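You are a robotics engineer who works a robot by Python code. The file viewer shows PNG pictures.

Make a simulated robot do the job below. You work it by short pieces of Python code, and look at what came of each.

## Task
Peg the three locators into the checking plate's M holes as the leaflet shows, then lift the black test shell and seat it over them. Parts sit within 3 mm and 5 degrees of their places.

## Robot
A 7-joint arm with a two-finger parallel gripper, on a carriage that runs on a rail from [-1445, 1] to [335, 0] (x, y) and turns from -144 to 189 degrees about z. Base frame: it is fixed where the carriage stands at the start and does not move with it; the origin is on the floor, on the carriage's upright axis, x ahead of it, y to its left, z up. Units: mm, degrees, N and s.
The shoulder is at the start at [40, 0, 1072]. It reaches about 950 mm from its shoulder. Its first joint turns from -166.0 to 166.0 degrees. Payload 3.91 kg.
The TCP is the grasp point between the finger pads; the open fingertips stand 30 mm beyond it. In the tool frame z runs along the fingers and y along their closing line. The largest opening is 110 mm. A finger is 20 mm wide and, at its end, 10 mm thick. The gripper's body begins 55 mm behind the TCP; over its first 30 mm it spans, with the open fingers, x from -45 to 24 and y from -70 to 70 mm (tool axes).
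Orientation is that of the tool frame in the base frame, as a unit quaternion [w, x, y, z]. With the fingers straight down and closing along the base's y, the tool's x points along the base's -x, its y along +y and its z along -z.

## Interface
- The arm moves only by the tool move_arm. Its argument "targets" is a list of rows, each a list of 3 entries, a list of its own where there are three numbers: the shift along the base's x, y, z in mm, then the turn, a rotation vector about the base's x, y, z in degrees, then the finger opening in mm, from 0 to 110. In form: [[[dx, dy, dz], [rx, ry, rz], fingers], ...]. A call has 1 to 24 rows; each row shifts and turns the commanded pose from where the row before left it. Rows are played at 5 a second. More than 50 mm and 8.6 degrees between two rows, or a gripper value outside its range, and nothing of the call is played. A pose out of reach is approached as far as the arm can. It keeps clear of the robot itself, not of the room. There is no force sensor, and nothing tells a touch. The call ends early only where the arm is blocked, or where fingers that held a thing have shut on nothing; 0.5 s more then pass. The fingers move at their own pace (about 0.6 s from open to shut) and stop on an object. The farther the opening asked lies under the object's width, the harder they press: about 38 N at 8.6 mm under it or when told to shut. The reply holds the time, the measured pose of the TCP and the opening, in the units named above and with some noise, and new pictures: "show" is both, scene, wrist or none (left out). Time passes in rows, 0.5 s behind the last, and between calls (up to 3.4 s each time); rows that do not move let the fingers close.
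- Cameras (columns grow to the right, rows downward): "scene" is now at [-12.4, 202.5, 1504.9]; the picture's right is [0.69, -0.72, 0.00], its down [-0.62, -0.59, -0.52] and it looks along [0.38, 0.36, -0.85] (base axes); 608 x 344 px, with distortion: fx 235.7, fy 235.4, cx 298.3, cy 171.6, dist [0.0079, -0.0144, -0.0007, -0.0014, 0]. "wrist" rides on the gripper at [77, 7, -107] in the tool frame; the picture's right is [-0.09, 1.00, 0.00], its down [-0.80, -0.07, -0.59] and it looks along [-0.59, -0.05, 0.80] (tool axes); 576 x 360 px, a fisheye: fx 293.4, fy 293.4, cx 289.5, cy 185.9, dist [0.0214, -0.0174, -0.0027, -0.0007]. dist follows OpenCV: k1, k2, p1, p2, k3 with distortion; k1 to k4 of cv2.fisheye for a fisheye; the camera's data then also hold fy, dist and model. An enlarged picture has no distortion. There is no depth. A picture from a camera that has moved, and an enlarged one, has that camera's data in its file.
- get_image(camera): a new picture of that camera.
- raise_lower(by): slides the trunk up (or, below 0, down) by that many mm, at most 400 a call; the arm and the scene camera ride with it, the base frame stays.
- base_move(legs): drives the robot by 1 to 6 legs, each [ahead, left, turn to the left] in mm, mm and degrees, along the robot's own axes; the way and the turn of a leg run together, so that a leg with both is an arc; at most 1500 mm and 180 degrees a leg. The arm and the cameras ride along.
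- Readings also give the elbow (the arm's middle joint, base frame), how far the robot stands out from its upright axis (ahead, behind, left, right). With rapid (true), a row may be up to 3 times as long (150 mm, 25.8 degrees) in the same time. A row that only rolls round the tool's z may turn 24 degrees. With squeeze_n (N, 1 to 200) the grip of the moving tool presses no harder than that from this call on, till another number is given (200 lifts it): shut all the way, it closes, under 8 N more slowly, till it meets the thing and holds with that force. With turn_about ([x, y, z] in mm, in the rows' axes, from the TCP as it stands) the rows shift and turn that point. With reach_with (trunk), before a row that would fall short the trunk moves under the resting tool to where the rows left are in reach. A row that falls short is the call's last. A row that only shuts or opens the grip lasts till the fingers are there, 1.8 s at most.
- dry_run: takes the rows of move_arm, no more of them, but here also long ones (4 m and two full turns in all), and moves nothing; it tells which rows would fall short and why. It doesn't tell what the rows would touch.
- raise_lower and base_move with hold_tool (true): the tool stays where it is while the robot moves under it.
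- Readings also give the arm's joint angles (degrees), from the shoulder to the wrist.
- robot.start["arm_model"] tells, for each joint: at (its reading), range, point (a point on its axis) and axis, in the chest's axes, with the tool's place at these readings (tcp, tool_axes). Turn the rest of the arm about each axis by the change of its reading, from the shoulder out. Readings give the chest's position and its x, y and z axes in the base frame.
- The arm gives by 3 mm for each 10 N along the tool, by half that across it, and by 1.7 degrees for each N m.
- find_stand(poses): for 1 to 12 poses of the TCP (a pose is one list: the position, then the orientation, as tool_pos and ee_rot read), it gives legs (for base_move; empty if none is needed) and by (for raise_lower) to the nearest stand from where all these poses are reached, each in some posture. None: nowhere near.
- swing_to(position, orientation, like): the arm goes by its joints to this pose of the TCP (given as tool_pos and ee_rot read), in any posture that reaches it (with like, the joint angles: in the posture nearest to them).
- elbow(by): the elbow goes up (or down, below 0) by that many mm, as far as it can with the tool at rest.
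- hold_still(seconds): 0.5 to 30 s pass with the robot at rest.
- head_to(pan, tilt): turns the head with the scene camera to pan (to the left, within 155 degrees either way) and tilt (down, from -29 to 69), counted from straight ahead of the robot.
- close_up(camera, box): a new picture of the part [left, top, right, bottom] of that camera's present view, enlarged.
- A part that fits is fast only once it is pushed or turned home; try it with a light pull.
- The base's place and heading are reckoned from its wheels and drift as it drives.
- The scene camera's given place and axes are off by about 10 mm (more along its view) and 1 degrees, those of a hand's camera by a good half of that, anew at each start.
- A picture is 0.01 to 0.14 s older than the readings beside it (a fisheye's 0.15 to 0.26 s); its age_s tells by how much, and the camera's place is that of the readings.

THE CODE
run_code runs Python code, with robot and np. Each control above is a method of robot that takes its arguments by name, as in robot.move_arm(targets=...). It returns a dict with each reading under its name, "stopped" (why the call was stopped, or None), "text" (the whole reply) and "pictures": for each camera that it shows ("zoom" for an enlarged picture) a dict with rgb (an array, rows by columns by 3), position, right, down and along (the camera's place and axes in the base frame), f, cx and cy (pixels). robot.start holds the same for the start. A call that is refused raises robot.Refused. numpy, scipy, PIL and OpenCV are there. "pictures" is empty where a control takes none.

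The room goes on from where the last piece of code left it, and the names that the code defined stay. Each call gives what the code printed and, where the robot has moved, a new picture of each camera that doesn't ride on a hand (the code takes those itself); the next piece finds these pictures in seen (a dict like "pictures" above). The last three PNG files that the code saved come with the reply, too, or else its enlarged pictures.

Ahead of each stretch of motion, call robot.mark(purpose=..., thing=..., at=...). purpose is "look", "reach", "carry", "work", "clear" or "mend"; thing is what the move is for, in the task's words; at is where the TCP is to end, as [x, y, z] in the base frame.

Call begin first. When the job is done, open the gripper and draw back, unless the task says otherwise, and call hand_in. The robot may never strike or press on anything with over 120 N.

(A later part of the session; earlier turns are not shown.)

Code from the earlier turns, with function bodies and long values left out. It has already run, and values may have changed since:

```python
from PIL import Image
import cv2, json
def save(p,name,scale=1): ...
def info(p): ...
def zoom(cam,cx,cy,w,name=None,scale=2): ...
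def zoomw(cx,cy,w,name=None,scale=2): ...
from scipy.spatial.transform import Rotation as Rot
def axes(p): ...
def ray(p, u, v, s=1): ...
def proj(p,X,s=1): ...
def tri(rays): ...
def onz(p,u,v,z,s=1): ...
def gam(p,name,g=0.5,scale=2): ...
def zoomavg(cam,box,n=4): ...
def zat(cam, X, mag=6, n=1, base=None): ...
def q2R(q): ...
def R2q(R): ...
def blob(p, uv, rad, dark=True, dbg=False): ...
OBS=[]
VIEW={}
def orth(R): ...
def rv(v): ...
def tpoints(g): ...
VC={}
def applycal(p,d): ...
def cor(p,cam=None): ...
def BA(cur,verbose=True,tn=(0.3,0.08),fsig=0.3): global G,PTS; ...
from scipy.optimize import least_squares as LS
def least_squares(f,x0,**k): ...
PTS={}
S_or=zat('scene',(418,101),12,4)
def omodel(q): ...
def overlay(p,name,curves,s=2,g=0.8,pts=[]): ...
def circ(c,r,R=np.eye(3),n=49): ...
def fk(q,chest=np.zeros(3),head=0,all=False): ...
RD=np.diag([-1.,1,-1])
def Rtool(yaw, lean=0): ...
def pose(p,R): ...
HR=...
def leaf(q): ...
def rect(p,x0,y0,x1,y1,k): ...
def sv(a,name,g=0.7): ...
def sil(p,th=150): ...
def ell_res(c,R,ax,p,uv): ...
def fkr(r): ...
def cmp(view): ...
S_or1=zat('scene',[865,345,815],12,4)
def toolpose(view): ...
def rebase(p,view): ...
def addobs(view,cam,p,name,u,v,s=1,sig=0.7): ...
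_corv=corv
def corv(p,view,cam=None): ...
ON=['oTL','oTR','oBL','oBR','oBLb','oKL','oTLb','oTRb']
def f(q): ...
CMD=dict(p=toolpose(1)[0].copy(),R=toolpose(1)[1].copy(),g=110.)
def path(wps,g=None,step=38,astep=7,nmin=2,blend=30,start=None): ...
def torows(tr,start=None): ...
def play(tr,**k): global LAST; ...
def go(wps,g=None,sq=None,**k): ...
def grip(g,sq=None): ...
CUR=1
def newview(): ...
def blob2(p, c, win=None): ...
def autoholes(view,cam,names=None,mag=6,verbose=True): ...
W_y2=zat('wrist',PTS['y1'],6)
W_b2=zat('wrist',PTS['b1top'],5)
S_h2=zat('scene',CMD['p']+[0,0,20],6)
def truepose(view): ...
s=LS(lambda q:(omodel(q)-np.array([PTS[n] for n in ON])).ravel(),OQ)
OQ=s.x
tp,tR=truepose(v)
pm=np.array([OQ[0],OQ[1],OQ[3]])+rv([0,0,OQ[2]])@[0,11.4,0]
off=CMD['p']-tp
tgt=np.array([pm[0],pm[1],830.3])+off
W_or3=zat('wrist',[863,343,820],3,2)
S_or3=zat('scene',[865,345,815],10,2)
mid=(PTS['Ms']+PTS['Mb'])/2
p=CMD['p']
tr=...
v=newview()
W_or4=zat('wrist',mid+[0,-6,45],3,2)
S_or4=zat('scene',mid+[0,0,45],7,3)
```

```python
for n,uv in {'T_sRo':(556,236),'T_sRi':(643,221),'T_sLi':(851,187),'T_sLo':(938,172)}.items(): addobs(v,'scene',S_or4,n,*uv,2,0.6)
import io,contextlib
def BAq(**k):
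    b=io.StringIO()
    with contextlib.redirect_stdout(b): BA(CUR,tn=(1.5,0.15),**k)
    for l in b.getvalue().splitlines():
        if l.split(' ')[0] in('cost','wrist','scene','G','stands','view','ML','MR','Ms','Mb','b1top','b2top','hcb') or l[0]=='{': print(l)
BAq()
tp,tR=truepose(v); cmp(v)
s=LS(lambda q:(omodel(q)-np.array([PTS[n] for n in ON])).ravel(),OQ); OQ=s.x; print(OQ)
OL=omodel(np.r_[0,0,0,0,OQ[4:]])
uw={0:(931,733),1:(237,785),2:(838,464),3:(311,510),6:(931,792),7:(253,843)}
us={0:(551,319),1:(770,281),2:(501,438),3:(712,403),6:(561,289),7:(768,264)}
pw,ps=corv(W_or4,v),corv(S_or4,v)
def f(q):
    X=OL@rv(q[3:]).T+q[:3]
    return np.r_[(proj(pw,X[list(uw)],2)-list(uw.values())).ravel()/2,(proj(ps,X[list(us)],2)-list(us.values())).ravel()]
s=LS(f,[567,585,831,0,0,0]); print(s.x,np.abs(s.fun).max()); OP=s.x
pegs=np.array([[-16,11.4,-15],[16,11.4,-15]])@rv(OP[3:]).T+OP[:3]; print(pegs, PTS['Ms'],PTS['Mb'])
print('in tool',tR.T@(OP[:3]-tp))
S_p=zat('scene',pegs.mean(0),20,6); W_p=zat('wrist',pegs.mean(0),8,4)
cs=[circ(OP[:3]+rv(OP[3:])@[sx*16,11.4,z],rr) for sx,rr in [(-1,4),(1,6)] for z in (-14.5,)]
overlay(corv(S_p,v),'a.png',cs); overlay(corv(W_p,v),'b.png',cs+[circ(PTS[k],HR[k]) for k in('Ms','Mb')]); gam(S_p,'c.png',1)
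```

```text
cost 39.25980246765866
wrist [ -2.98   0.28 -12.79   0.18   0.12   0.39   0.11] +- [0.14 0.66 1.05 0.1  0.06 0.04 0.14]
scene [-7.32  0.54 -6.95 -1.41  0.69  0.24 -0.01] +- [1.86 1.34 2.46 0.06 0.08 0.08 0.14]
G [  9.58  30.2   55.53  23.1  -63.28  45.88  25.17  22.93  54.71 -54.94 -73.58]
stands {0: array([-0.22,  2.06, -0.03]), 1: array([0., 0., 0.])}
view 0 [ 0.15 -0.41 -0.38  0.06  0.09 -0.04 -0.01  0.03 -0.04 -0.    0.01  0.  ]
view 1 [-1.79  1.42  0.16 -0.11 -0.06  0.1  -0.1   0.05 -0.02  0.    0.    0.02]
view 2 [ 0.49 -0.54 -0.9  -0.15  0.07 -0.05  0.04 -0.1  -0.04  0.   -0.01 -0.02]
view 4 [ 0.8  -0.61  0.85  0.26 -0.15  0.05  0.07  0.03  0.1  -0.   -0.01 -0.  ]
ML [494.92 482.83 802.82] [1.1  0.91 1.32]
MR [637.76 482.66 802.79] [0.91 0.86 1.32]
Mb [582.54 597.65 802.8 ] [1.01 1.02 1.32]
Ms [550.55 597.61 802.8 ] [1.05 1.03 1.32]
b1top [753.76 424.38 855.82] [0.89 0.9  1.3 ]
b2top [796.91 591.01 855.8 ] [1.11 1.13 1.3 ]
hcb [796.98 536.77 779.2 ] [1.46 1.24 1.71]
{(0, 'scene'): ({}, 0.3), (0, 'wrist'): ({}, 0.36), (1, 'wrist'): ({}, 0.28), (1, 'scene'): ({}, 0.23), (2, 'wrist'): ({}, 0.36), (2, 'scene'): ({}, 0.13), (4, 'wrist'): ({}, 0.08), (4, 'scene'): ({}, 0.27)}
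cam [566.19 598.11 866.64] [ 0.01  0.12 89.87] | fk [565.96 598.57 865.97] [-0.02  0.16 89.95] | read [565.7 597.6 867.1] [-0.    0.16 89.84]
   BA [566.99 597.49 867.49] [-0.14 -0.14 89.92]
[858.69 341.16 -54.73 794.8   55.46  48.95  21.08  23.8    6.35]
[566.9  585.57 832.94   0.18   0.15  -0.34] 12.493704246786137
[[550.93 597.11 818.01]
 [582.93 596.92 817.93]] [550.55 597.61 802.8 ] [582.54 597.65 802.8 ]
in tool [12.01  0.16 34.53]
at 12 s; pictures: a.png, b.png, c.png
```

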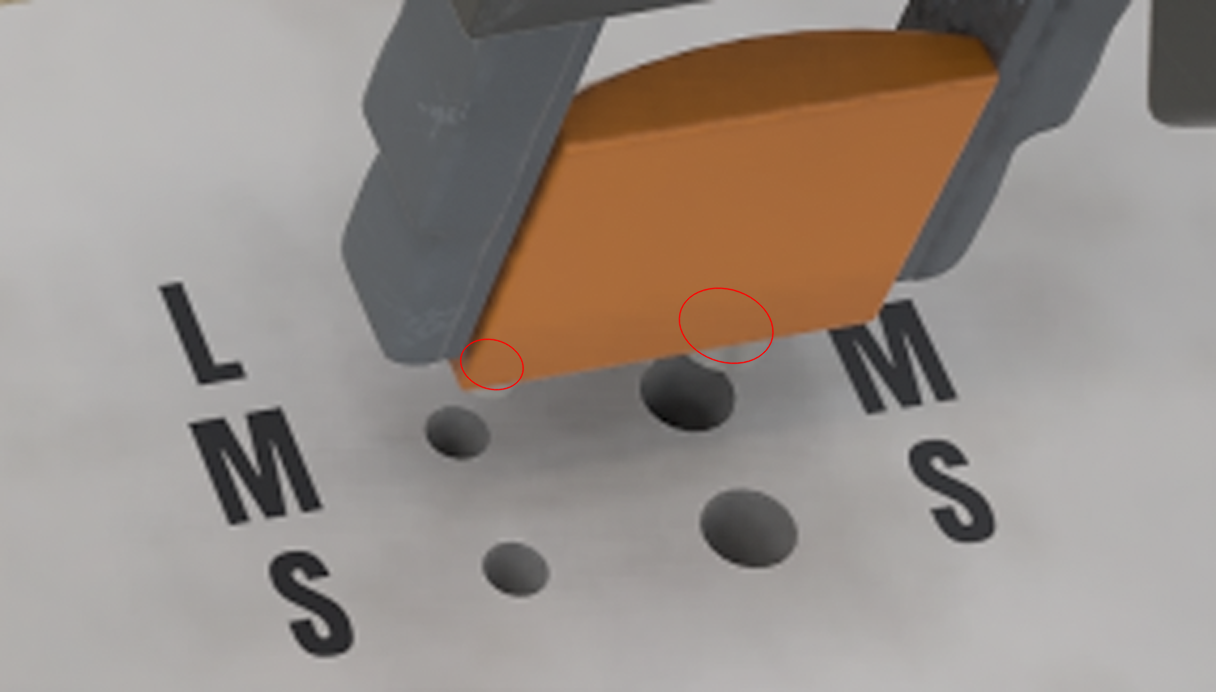

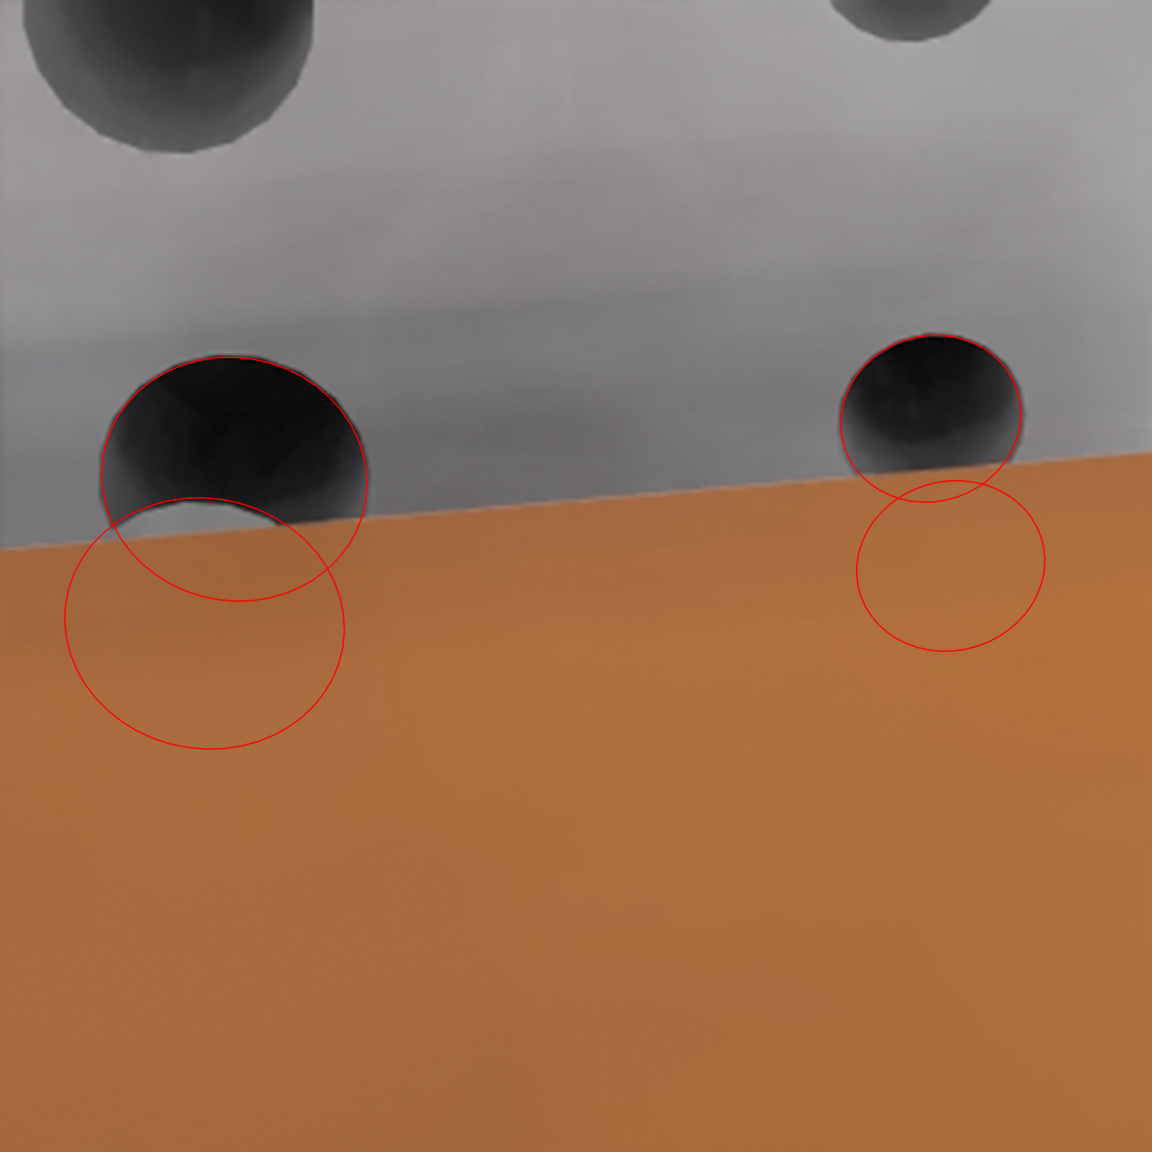

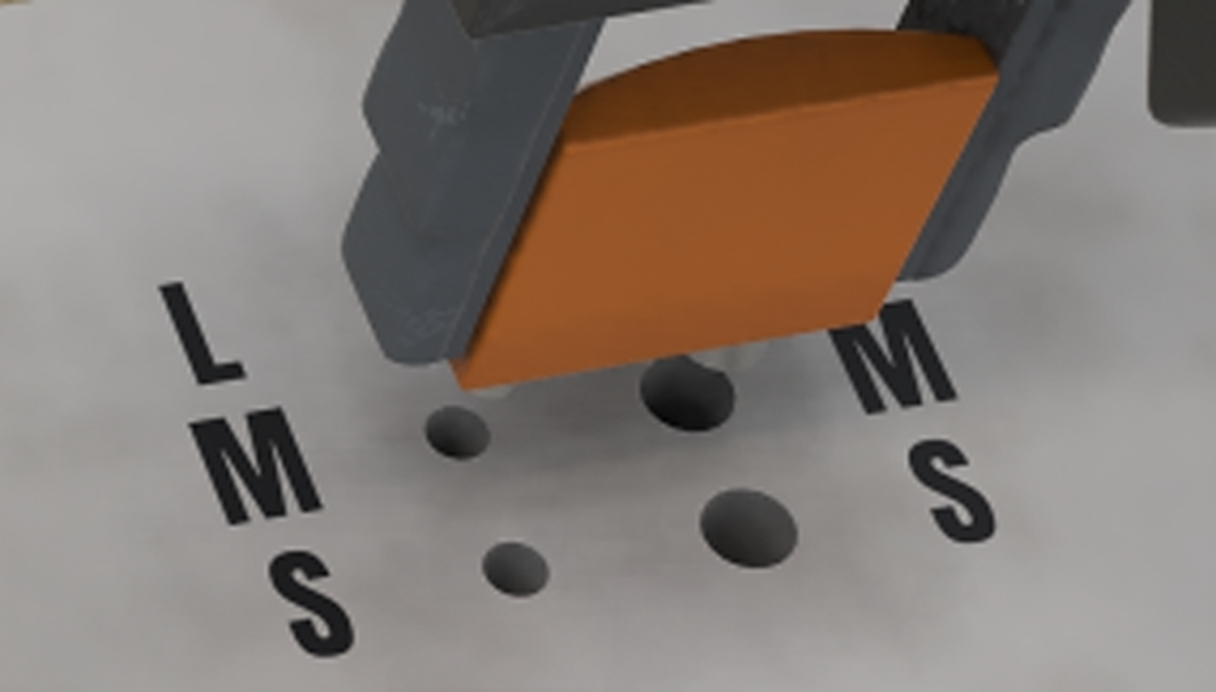

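```python
print(np.round(s.fun.reshape(-1,2),1))
us={2:(501,438),3:(712,403),1:(770,281)}
ps2=corv(S_p,v); us2={2:(461,391),3:(876,319),1:(1000,75)}
def f(q):
    X=OL@rv(q[3:]).T+q[:3]
    return np.r_[(proj(pw,X[list(uw)],2)-list(uw.values())).ravel()/2,(proj(ps2,X[list(us2)],2)-list(us2.values())).ravel()/2]
s=LS(f,OP); print(s.x,np.round(s.fun.reshape(-1,2),1)); OP=s.x
print('in tool',tR.T@(OP[:3]-tp))
# peg profile fit from outline points in four views
Rq=rv([0,0,OQ[2]]); oq=np.array([OQ[0],OQ[1],OQ[3]])
def crop(p,name,X,r=130,k=8,g=0.7,curves=[]):
    u,vv=proj(p,X)[0]; a=np.asarray(p['rgb'],np.float32); M=np.array([[k,0,r*2-k*u],[0,k,r*2-k*vv]],np.float32)
    im=cv2.warpAffine(a,M,(r*4,r*4),flags=cv2.INTER_CUBIC); gm=im.mean(2); lo,hi=np.percentile(gm,[1,99]); im=(np.clip((im-lo*.8)/(hi-lo*.8),0,1)*255).astype(np.uint8)
    for c in curves:
        uv=(proj(p,c)-[u,vv])*k+r*2; cv2.polylines(im,[np.round(uv*16).astype(np.int32)],False,(255,0,0),1,cv2.LINE_AA,4)
    return im
def pegview(y0,prof):
    ims=[]
    for p,o,R,k in [(corv(S_or,0),oq,Rq,7),(corv(S_or1,1),oq,Rq,6),(corv(S_p,v),OP[:3],rv(OP[3:]),6),(corv(W_p,v),OP[:3],rv(OP[3:]),2)]:
        cs=[circ(o+R@[16,y0,z],r_,R) for z,r_ in prof]+[OL[[2,3]]@R.T+o]
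        ims.append(crop(p,'',o+R@[16,y0,-14],k=k,curves=cs))
    Image.fromarray(np.vstack([np.hstack(ims[:2]),np.hstack(ims[2:])])).save('a.png')
pegview(11.0,[(-14.5,5.9)])
```

```text
[[  0.3  -0.6]
 [ -1.3  -1.9]
 [  2.4   0.3]
 [  0.5  -1.5]
 [ -1.6   2.3]
 [ -1.3   0.1]
 [  6.6  -2.5]
 [  4.2   0.4]
 [  3.8  -2.2]
 [ -1.1  -1.4]
 [-12.5   6.9]
 [ -3.7  -2.9]]
[567.06 585.85 832.03  -0.24  -0.22  -0.25] [[-0.1 -1.5]
 [ 1.3 -1.2]
 [ 0.9 -0.9]
 [ 0.4 -1.6]
 [-2.   0.9]
 [ 1.2  0.4]
 [ 0.9 -2.2]
 [ 0.6 -1.7]
 [ 0.3 -1.3]]
in tool [11.73  0.   35.43]
at 12 s; pictures: a.png
```

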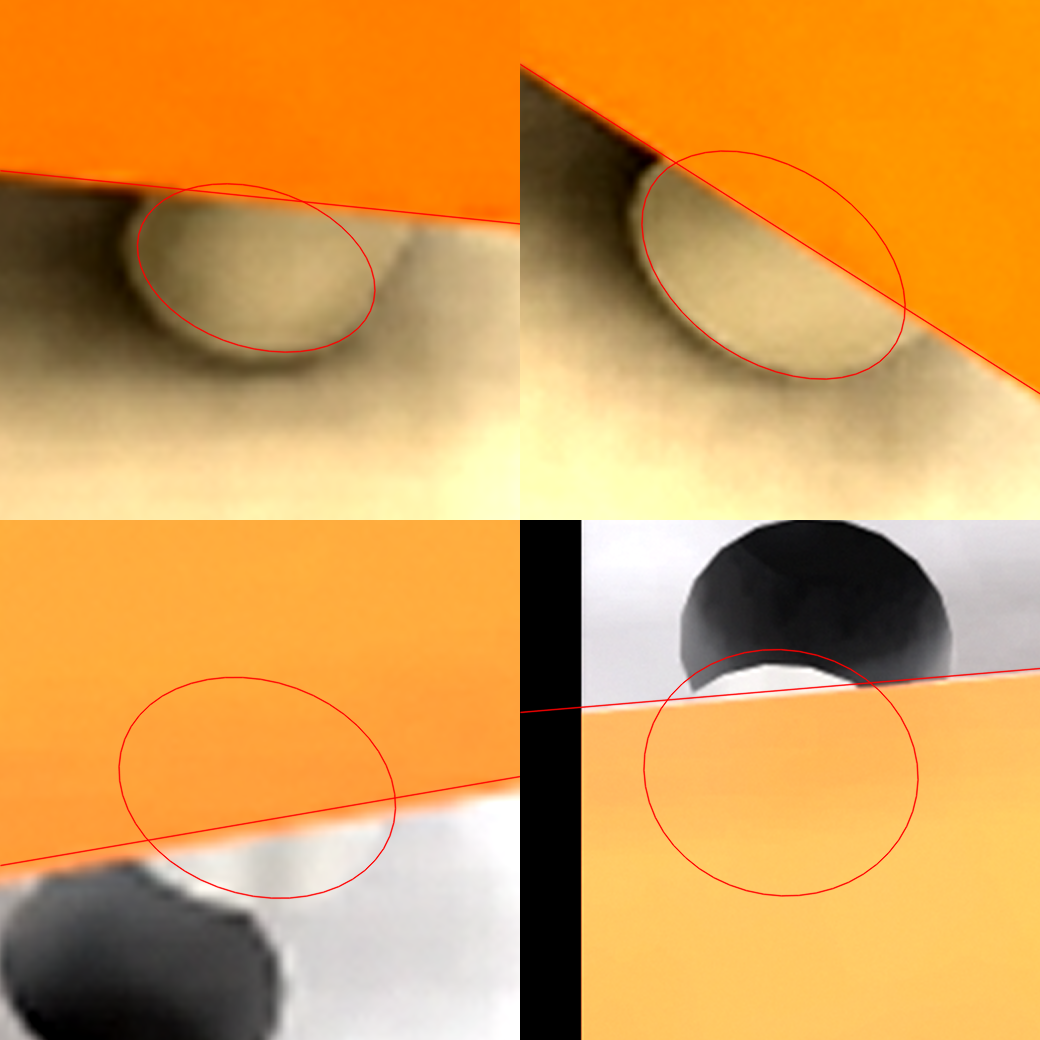

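```python
go([(CMD['p']+[-0.55,-0.25,-9],Rtool(90.3)),(CMD['p']+[-0.55,-0.25,-17.5],Rtool(90.3))],step=6,blend=1)
def localize(view,names=None,mag=5):
    n0=len(OBS); autoholes(view,'wrist',names,mag,verbose=False); os=OBS[n0:]; tp,tR=toolpose(view)
    def f(q):
        VC[view]=np.r_[q,np.zeros(6)]
        return np.r_[np.concatenate([(proj(_corv(o[2],view,'wrist'),PTS[o[3]])[0]-o[4])/.3 for o in os]),q/[2,2,2,.2,.2,.2]]
    s=LS(f,np.zeros(6)); f(s.x); p,R=truepose(view)
    print('localized by',[o[3] for o in os],p,Rot.from_matrix(R@RD.T).as_euler('xyz',degrees=True),'minus cmd',p-CMD['p'],'res',np.abs(s.fun).max())
    return p,R
v=newview(); tp,tR=localize(v)
W_p=zat('wrist',PTS['Mb']+[-16,-6,20],4,2); save(W_p,'a.png',2)
X=(OL@rv(OP[3:]).T+OP[:3]-truepose(4)[0])@truepose(4)[1]; OT=X.copy()
overlay(corv(W_p,v),'a.png',[circ(PTS[k],HR[k]) for k in('Ms','Mb')],pts=[OT@tR.T+tp])
```

```text
t 13.1 cmd [567.19 596.71 848.5 ] read [565.9, 597.4, 855.9] fk [567.6  596.42 852.37] drot [-0.16 -0.01 -0.05] grip 55.4 q [-37.3, 51.6, -2.5, 81.8, 2.6, 46.8, -21.3] chest [333.4, -0.5, 1070.5]
localized by ['LL', 'Ss', 'Sb', 'LR', 'SR'] [567.82 596.65 854.95] [-0.13 -0.07 90.29] minus cmd [ 0.62 -0.06  6.45] res 0.8640096636554269
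at 13 s; pictures: scene, a.png
```

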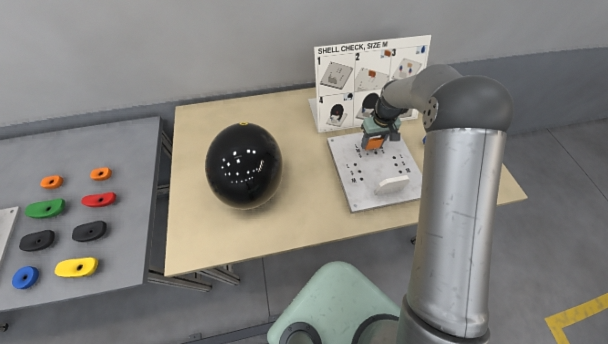

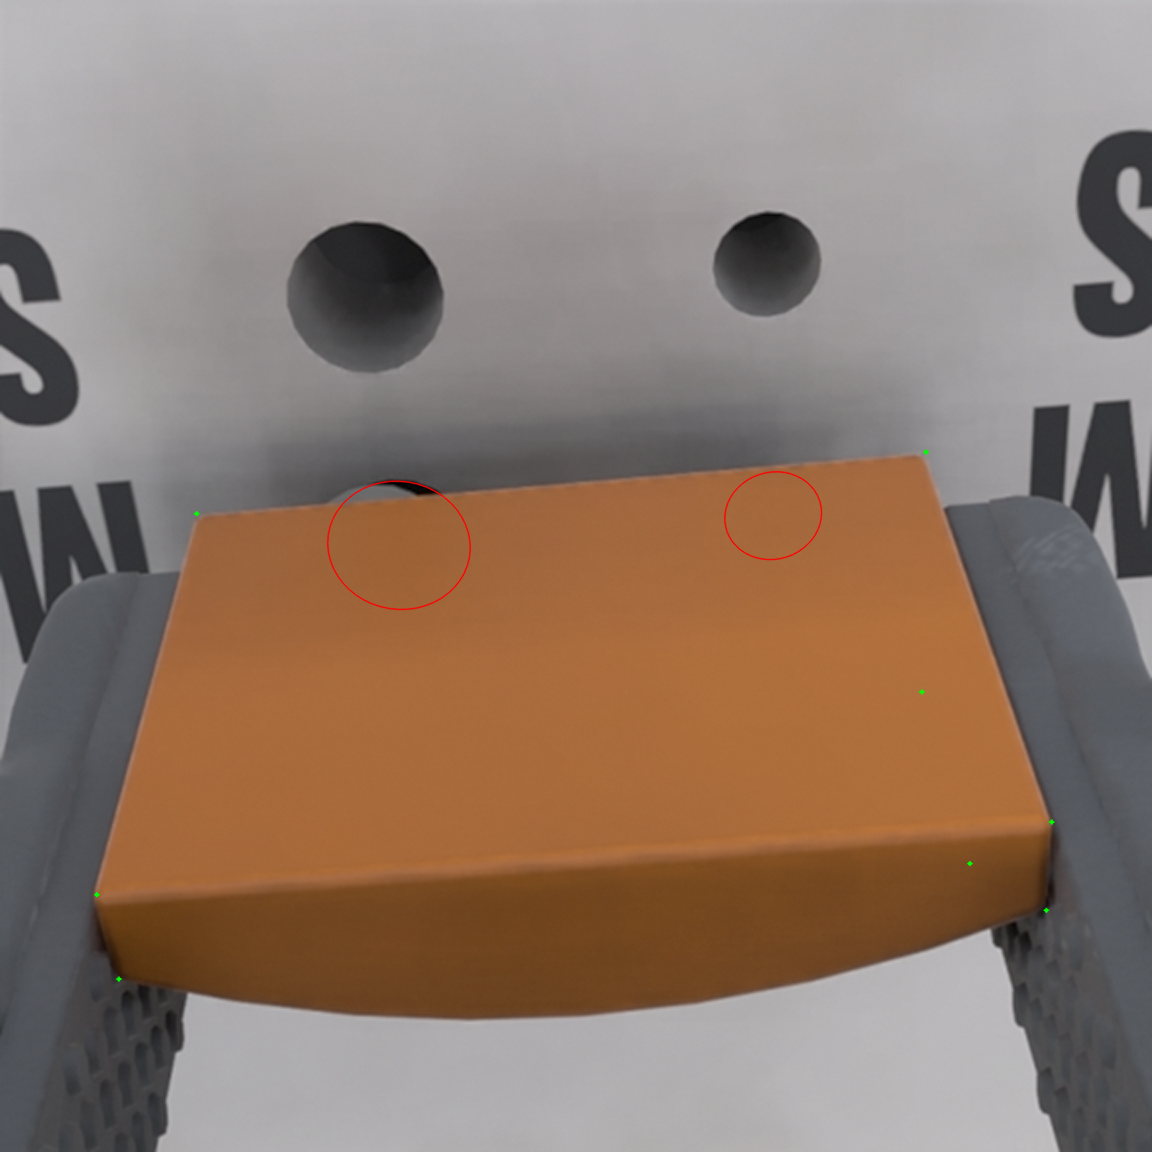

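```python
robot.mark(purpose='work',thing='orange locator',at=[566.5,597,838])
p=CMD['p'].copy()
play([(p+[0,0,3.5],CMD['R'],44),(p+[-0.8,0,4.5],CMD['R'],44),(p+[-1.5,0,4.5],CMD['R'],44),(p+[-1.5,0,4.0],CMD['R'],44)])
v=newview(); tp,tR=localize(v)
W_p=zat('wrist',PTS['Mb']+[-16,-6,20],4,2)
overlay(corv(W_p,v),'a.png',[],pts=[OT@tR.T+tp])
```

```text
t 14.3 cmd [565.69 596.71 852.5 ] read [565.4, 596.8, 851.4] fk [565.02 596.11 852.67] drot [-0.07 -0.05 -0.06] grip 55.4 q [-37.5, 51.6, -2.5, 82.0, 2.6, 46.5, -21.1] chest [332.9, -1.1, 1071.8]
localized by ['LL', 'Ss', 'Sb', 'LR', 'SR'] [566.31 596.79 853.27] [-0.16 -0.23 90.17] minus cmd [0.61 0.08 0.77] res 1.3608650762972836
at 14 s; pictures: scene, a.png
```

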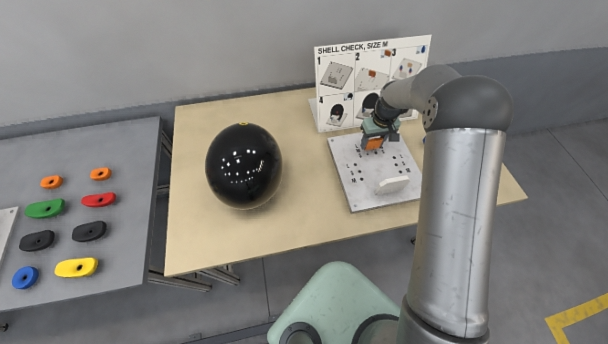

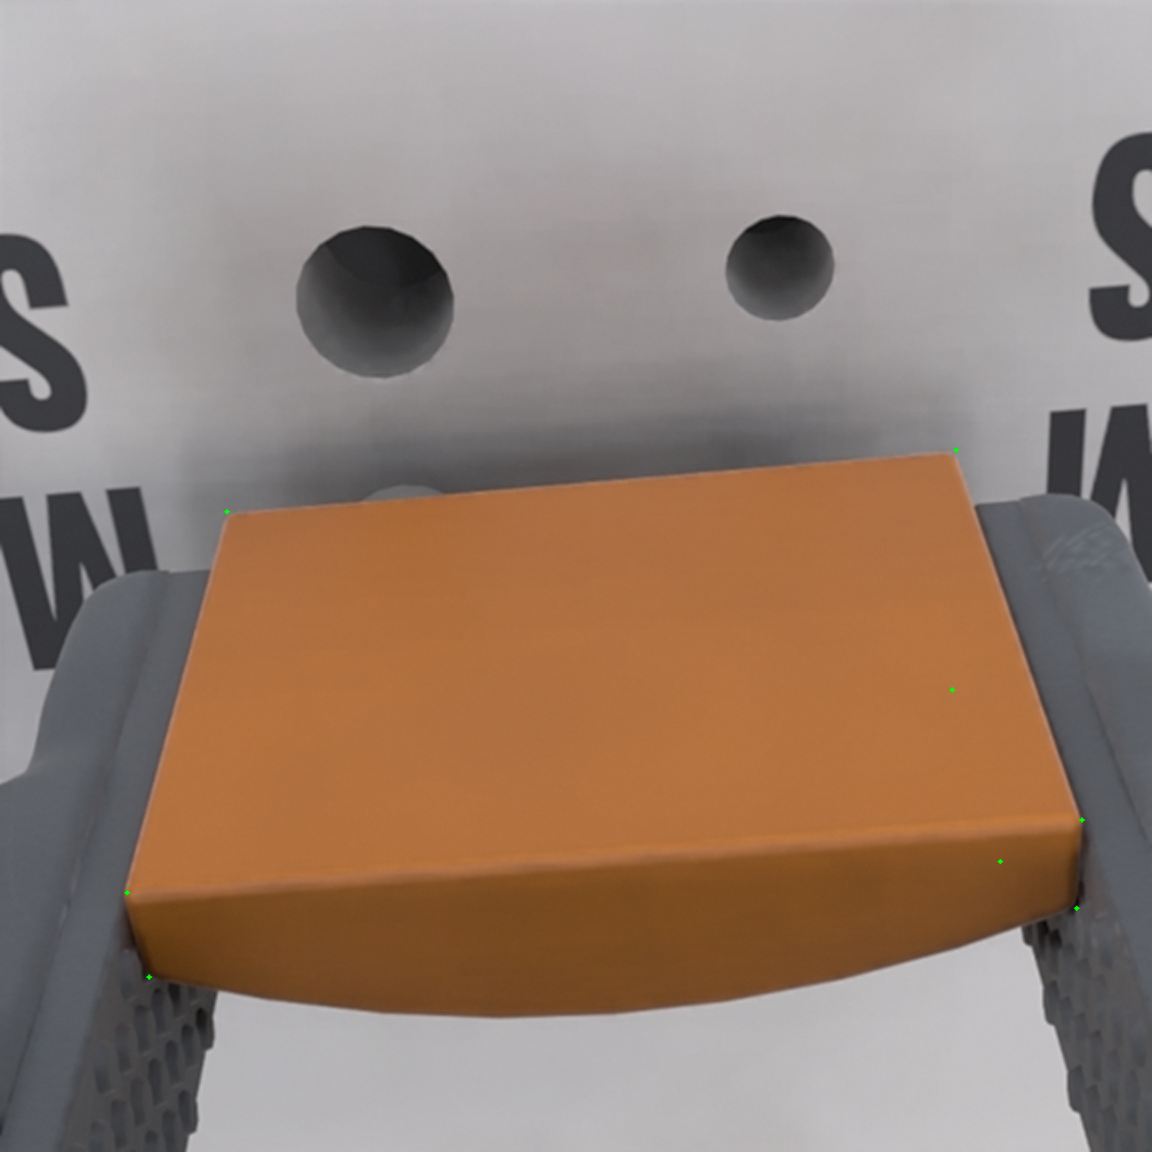

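```python
p=CMD['p'].copy()
go([([p[0],p[1],831.5],CMD['R'])],step=6)
v=newview(); tp,tR=localize(v)
W_p=zat('wrist',PTS['Mb']+[-16,-6,12],3.5,2)
overlay(corv(W_p,v),'a.png',[],pts=[OT@tR.T+tp]); print((OT@tR.T+tp)[:4])
S_p=zat('scene',PTS['Mb']+[-16,-6,12],10,2); save(S_p,'b.png',2)
```

```text
t 15.7 cmd [565.69 596.71 831.5 ] read [564.5, 597.5, 839.9] fk [565.83 597.05 837.8 ] drot [-0.05  0.02 -0.13] grip 55.4 q [-37.3, 53.1, -2.3, 81.8, 2.6, 45.2, -21.1] chest [333.2, -0.2, 1071.9]
localized by ['LL', 'Ss', 'Sb', 'LR', 'SR'] [566.44 597.01 838.96] [-0.1  -0.13 90.18] minus cmd [0.74 0.3  7.46] res 0.7083427626712343
[[538.65 585.56 852.36]
 [594.11 585.57 852.54]
 [538.8  585.36 803.41]
 [594.26 585.37 803.59]]
at 16 s; pictures: scene, a.png, b.png
```

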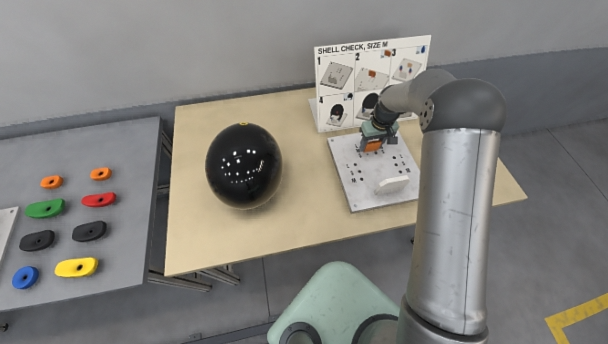

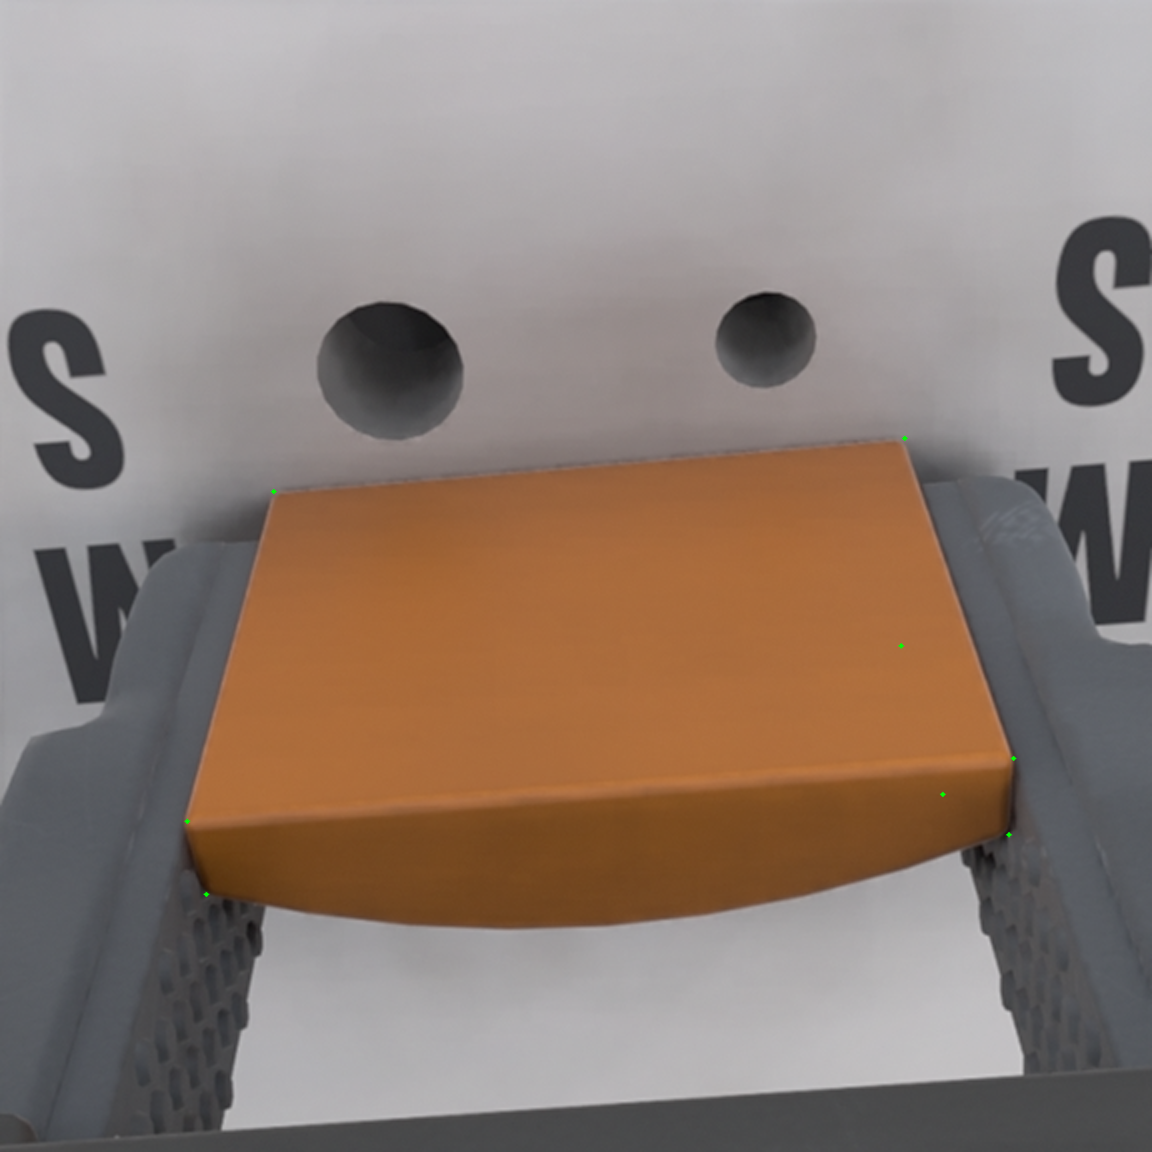

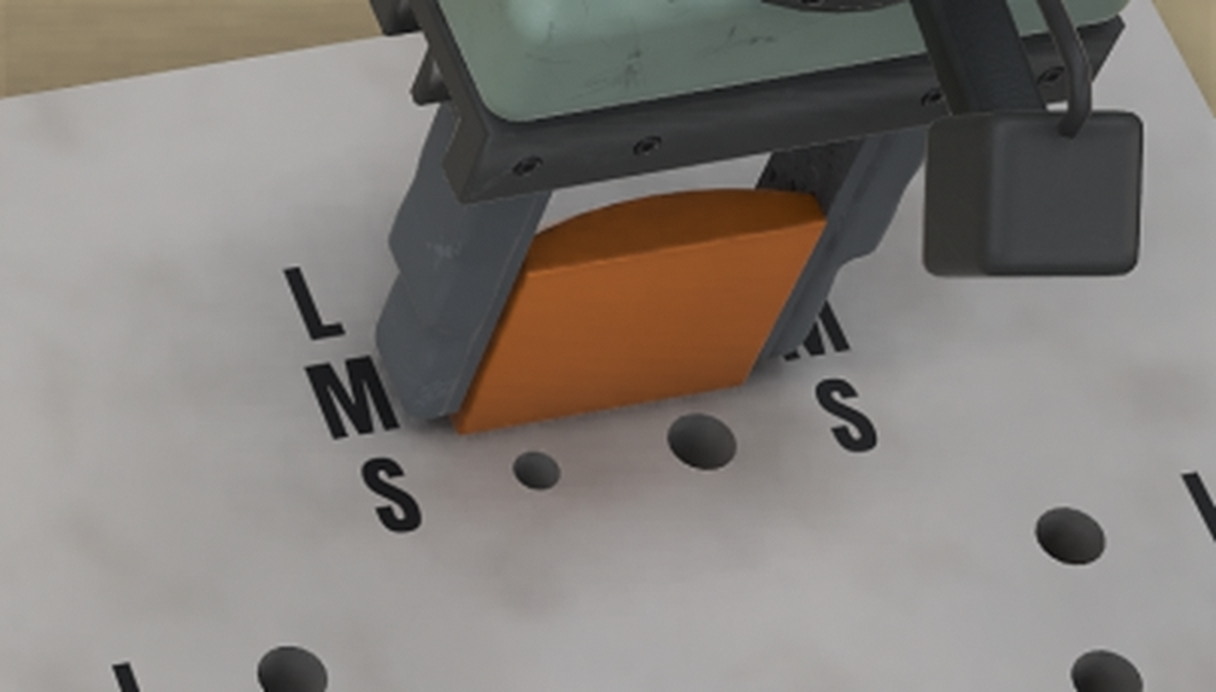

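```python
go([([p[0],p[1],840.2],CMD['R'])],step=6)
v=newview(); tp,tR=localize(v)
W_p=zat('wrist',PTS['Mb']+[-16,-6,12],3.5,2)
overlay(corv(W_p,v),'a.png',[],pts=[OT@tR.T+tp],s=1)
```

```text
t 16.7 cmd [565.69 596.71 840.2 ] read [564.6, 598.1, 841.2] fk [564.64 597.13 840.95] drot [-0.07 -0.02 -0.06] grip 55.4 q [-37.4, 52.7, -2.3, 81.9, 2.5, 45.5, -21.0] chest [332.9, -0.2, 1071.3]
localized by ['LL', 'Ss', 'Sb', 'LR', 'SR'] [566.24 596.87 839.23] [-0.17 -0.17 90.13] minus cmd [ 0.54  0.16 -0.97] res 1.0230745309078086
at 17 s; pictures: scene, a.png
```

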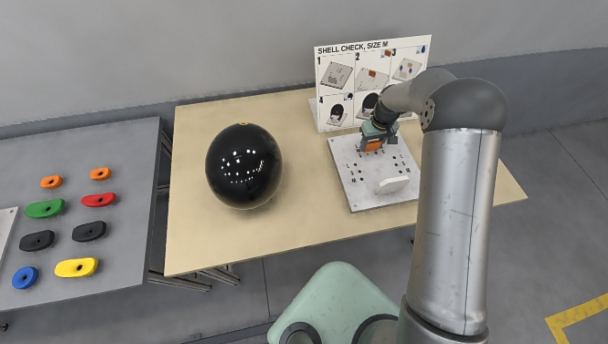

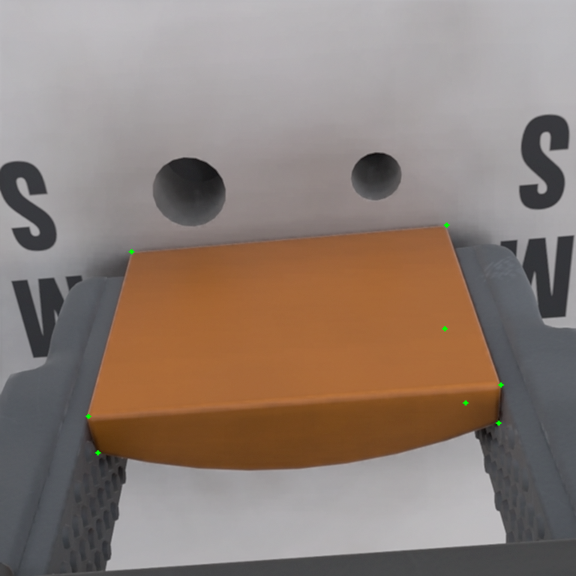

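```python
S_q=zat('scene',PTS['Mb']+[-16,-6,12],10,2); save(S_q,'b.png',2)
print(info(S_p),info(S_q),VIEW[v]['w']['age_s'])
def shift(a,b,box):
    x0,y0,x1,y1=box; A=np.asarray(a['rgb'],np.float32).mean(2); B=np.asarray(b['rgb'],np.float32).mean(2)
    M=np.array([[1,0,x0+b['cx']-a['cx']],[0,1,y0+b['cy']-a['cy']]],np.float32)
    cc,M=cv2.findTransformECC(A[y0:y1,x0:x1].copy(),B,M,cv2.MOTION_TRANSLATION,(3,100,1e-5),None,3); return M[:,2]-[x0,y0],cc
print('holes',shift(S_p,S_q,(500,240,600,345)),'hand',shift(S_p,S_q,(230,40,400,100)),'orange',shift(S_p,S_q,(260,100,420,170)))
v=newview(); tp,tR=localize(v)
```

```text
{'position': array([ 206.5,  157.9, 1505.4]), 'right': array([ 0.98, -0.2 ,  0.  ]), 'down': array([-0.17, -0.84, -0.52]), 'along': array([ 0.1 ,  0.51, -0.85]), 'f': 2352.7, 'cx': -422.4, 'cy': 407.5, 'age_s': 0.12, 'rgb': (346, 608, 3), 'cam': 'scene'} {'position': array([ 206.9,  159.1, 1504.9]), 'right': array([ 0.98, -0.2 ,  0.  ]), 'down': array([-0.17, -0.84, -0.52]), 'along': array([ 0.1 ,  0.51, -0.85]), 'f': 2352.7, 'cx': -422.4, 'cy': 407.5, 'age_s': 0.124, 'rgb': (346, 608, 3), 'cam': 'scene'} 0.242
holes (array([ 1.07, -0.19]), 0.9995763152797967) hand (array([ 0.95, -1.56]), 0.9979147721902786) orange (array([ 0.67, -1.27]), 0.9954588347609125)
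localized by ['LL', 'Ss', 'Sb', 'LR', 'SR'] [566.24 596.87 839.23] [-0.16 -0.17 90.13] minus cmd [ 0.55  0.16 -0.97] res 1.0195549129209087
at 17 s; pictures: b.png
```

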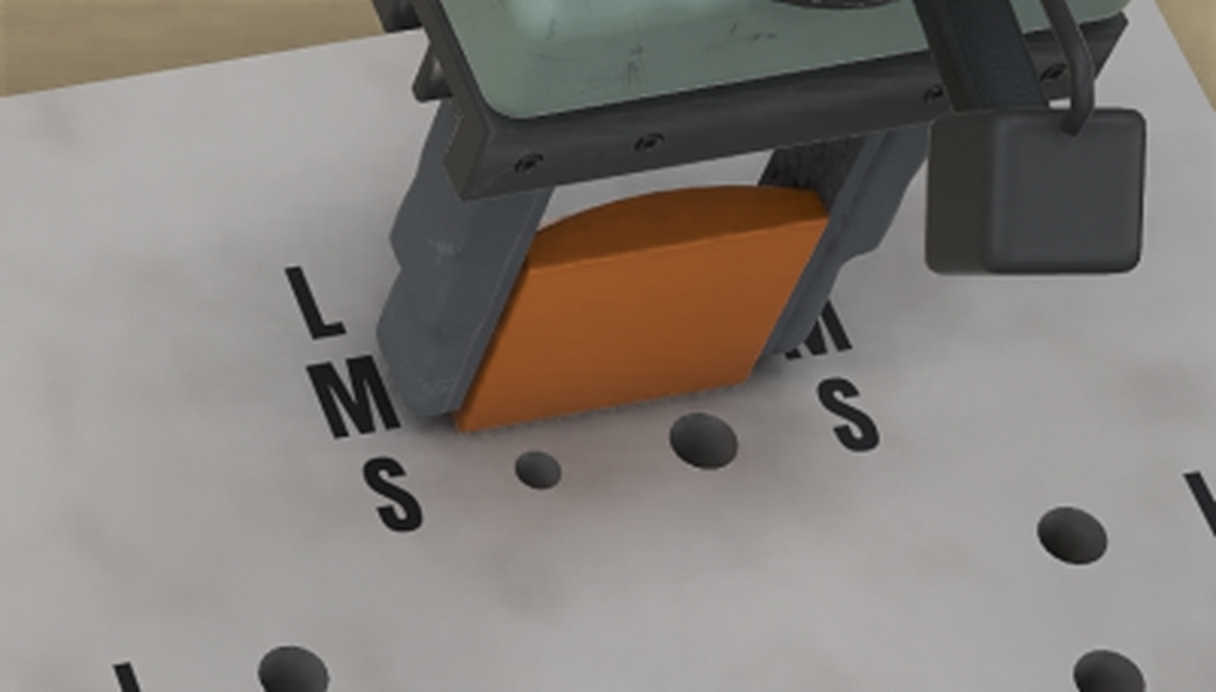

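```python
LAST=robot.hold_still(seconds=0.5); print(LAST['tool_pos'],fkr(LAST)[0])
v=newview(); tp,tR=localize(v)
S_q=zat('scene',PTS['Mb']+[-16,-6,12],10,2); save(S_q,'b.png',1)
print('holes',shift(S_p,S_q,(500,240,600,345)),'hand',shift(S_p,S_q,(230,40,400,100)),'orange',shift(S_p,S_q,(260,100,420,170)))
```

```text
[564.6, 598.1, 841.2] [564.54 596.85 840.56]
localized by ['LL', 'Ss', 'Sb', 'LR', 'SR'] [566.34 596.97 840.8 ] [-0.05 -0.07 90.2 ] minus cmd [0.65 0.26 0.6 ] res 0.7342387450087383
holes (array([ 0.73, -0.08]), 0.9995488619963956) hand (array([ 1.85, -3.72]), 0.9952108386680943) orange (array([ 0.38, -2.54]), 0.9751760025543996)
at 17 s; pictures: scene, b.png
```

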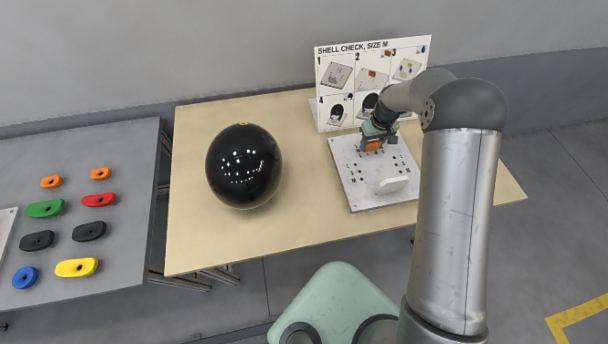

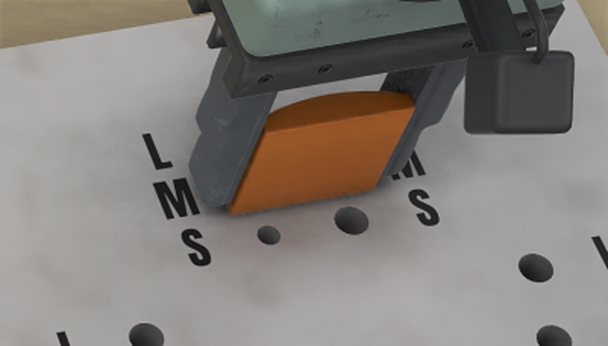

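```python
robot.mark(purpose='work',thing='orange locator',at=[566.5,597,838])
def zs(zl,g=None): return [(np.array([CMD['p'][0],CMD['p'][1],z]),CMD['R'],CMD['g'] if g is None else g) for z in zl]
play(zs([846,851,851,845,838,832,828,826,826]))
v=newview(); tp,tR=localize(v)
W_p1=zat('wrist',(293,160),3.5,2)
play(zs([832,837,839.4,839.4,839.4,839.4]))
v=newview(); tp,tR=localize(v)
W_p2=zat('wrist',(293,160),3.5,2)
overlay(corv(W_p2,v),'a.png',[],pts=[OT@tR.T+tp],s=1)
```

```text
t 19.1 cmd [565.69 596.71 826.  ] read [565.6, 597.3, 839.1] fk [566.29 597.04 837.78] drot [-0.05  0.05 -0.06] grip 55.4 q [-37.2, 53.2, -2.1, 81.6, 2.4, 45.3, -21.0] chest [333.8, -1.0, 1072.0]
localized by ['LL', 'Ss', 'Sb', 'LR', 'SR'] [566.65 597.02 838.9 ] [-0.07 -0.06 90.21] minus cmd [ 0.96  0.31 12.9 ] res 0.6250830920648207
t 20.4 cmd [565.69 596.71 839.4 ] read [564.3, 597.2, 838.8] fk [566.3  597.82 839.65] drot [-0.07 -0.01 -0.1 ] grip 55.4 q [-37.2, 52.8, -2.1, 81.9, 2.3, 45.4, -20.9] chest [333.9, 0.8, 1071.1]
localized by ['LL', 'Ss', 'Sb', 'LR', 'SR'] [566.57 597.08 839.82] [-0.16  0.03 90.18] minus cmd [0.87 0.37 0.42] res 0.8539886652379194
at 20 s; pictures: scene, a.png
```

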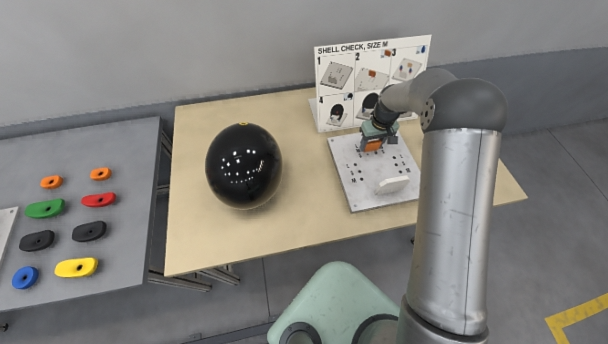

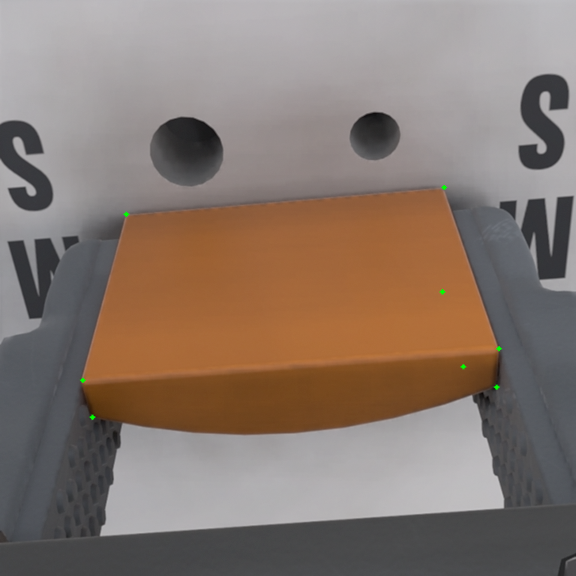

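```python
play(zs([837,835.5]))
robot.mark(purpose='clear',thing='orange locator',at=[566,597,905])
grip(70)
b=PTS['b2top']; R9=Rtool(90)
robot.mark(purpose='reach',thing='far blue locator',at=[float(b[0]),float(b[1]),832])
p=CMD['p']
tr=path([(p+[0,0,66],R9),(p+[60,0,90],R9),([b[0]-15,b[1],925],R9),([b[0],b[1],893],R9)],blend=18)
tr=[(a,b_,70 if i<5 else 52) for i,(a,b_,g) in enumerate(tr)]
print(robot.dry_run(targets=torows(tr))['text'])
play(tr+[tr[-1]]); v=newview(); save(VIEW[v]['w'],'c.png',2)
HR.pop('Ms');HR.pop('Mb')
tp,tR=localize(v)
BP=[(0,15.5),(31.5,15.5),(60.5,6.2)]
def bluecurves(base,R=np.eye(3)): return [circ(np.array(base)+R@[0,0,z],r_,R) for z,r_ in BP+[(-16,6)]]
W_b=zat('wrist',b-[0,0,30],5,2); overlay(corv(W_b,v),'a.png',bluecurves(b-[0,0,60.5]))
S_b=zat('scene',PTS['Mb']+[-16,-6,22],8,2); save(S_b,'b.png',1)
```

```text
t 21.0 cmd [565.69 596.71 835.5 ] read [564.4, 595.6, 838.0] fk [566.42 597.76 838.67] drot [ 0.05  0.03 -0.04] grip 55.4 q [-37.1, 52.9, -2.0, 81.9, 2.3, 45.2, -21.0] chest [333.8, 0.5, 1071.2]
t 21.6 cmd [565.69 596.71 835.5 ] read [565.3, 596.0, 836.2] fk [566.2  596.7  834.88] drot [ 0.04  0.01 -0.05] grip 70.4 q [-37.1, 53.1, -2.0, 82.2, 2.3, 44.7, -21.0] chest [333.9, 0.7, 1071.0]
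every row is in reach
t 24.4 cmd [796.91 591.01 893.  ] read [797.4, 591.9, 892.2] fk [797.47 591.76 892.33] drot [ 0.07  0.02 -0.22] grip 52.3 q [-18.9, 66.2, -2.9, 44.7, 2.9, 69.1, -38.1] chest [333.9, 0.8, 1071.3]
localized by ['Ss', 'Sb', 'LR', 'SR', 'h3'] [797.84 591.31 893.59] [ 0.03  0.05 89.8 ] minus cmd [0.92 0.3  0.59] res 0.9060531107788469
at 24 s; pictures: scene, c.png, a.png, b.png
```

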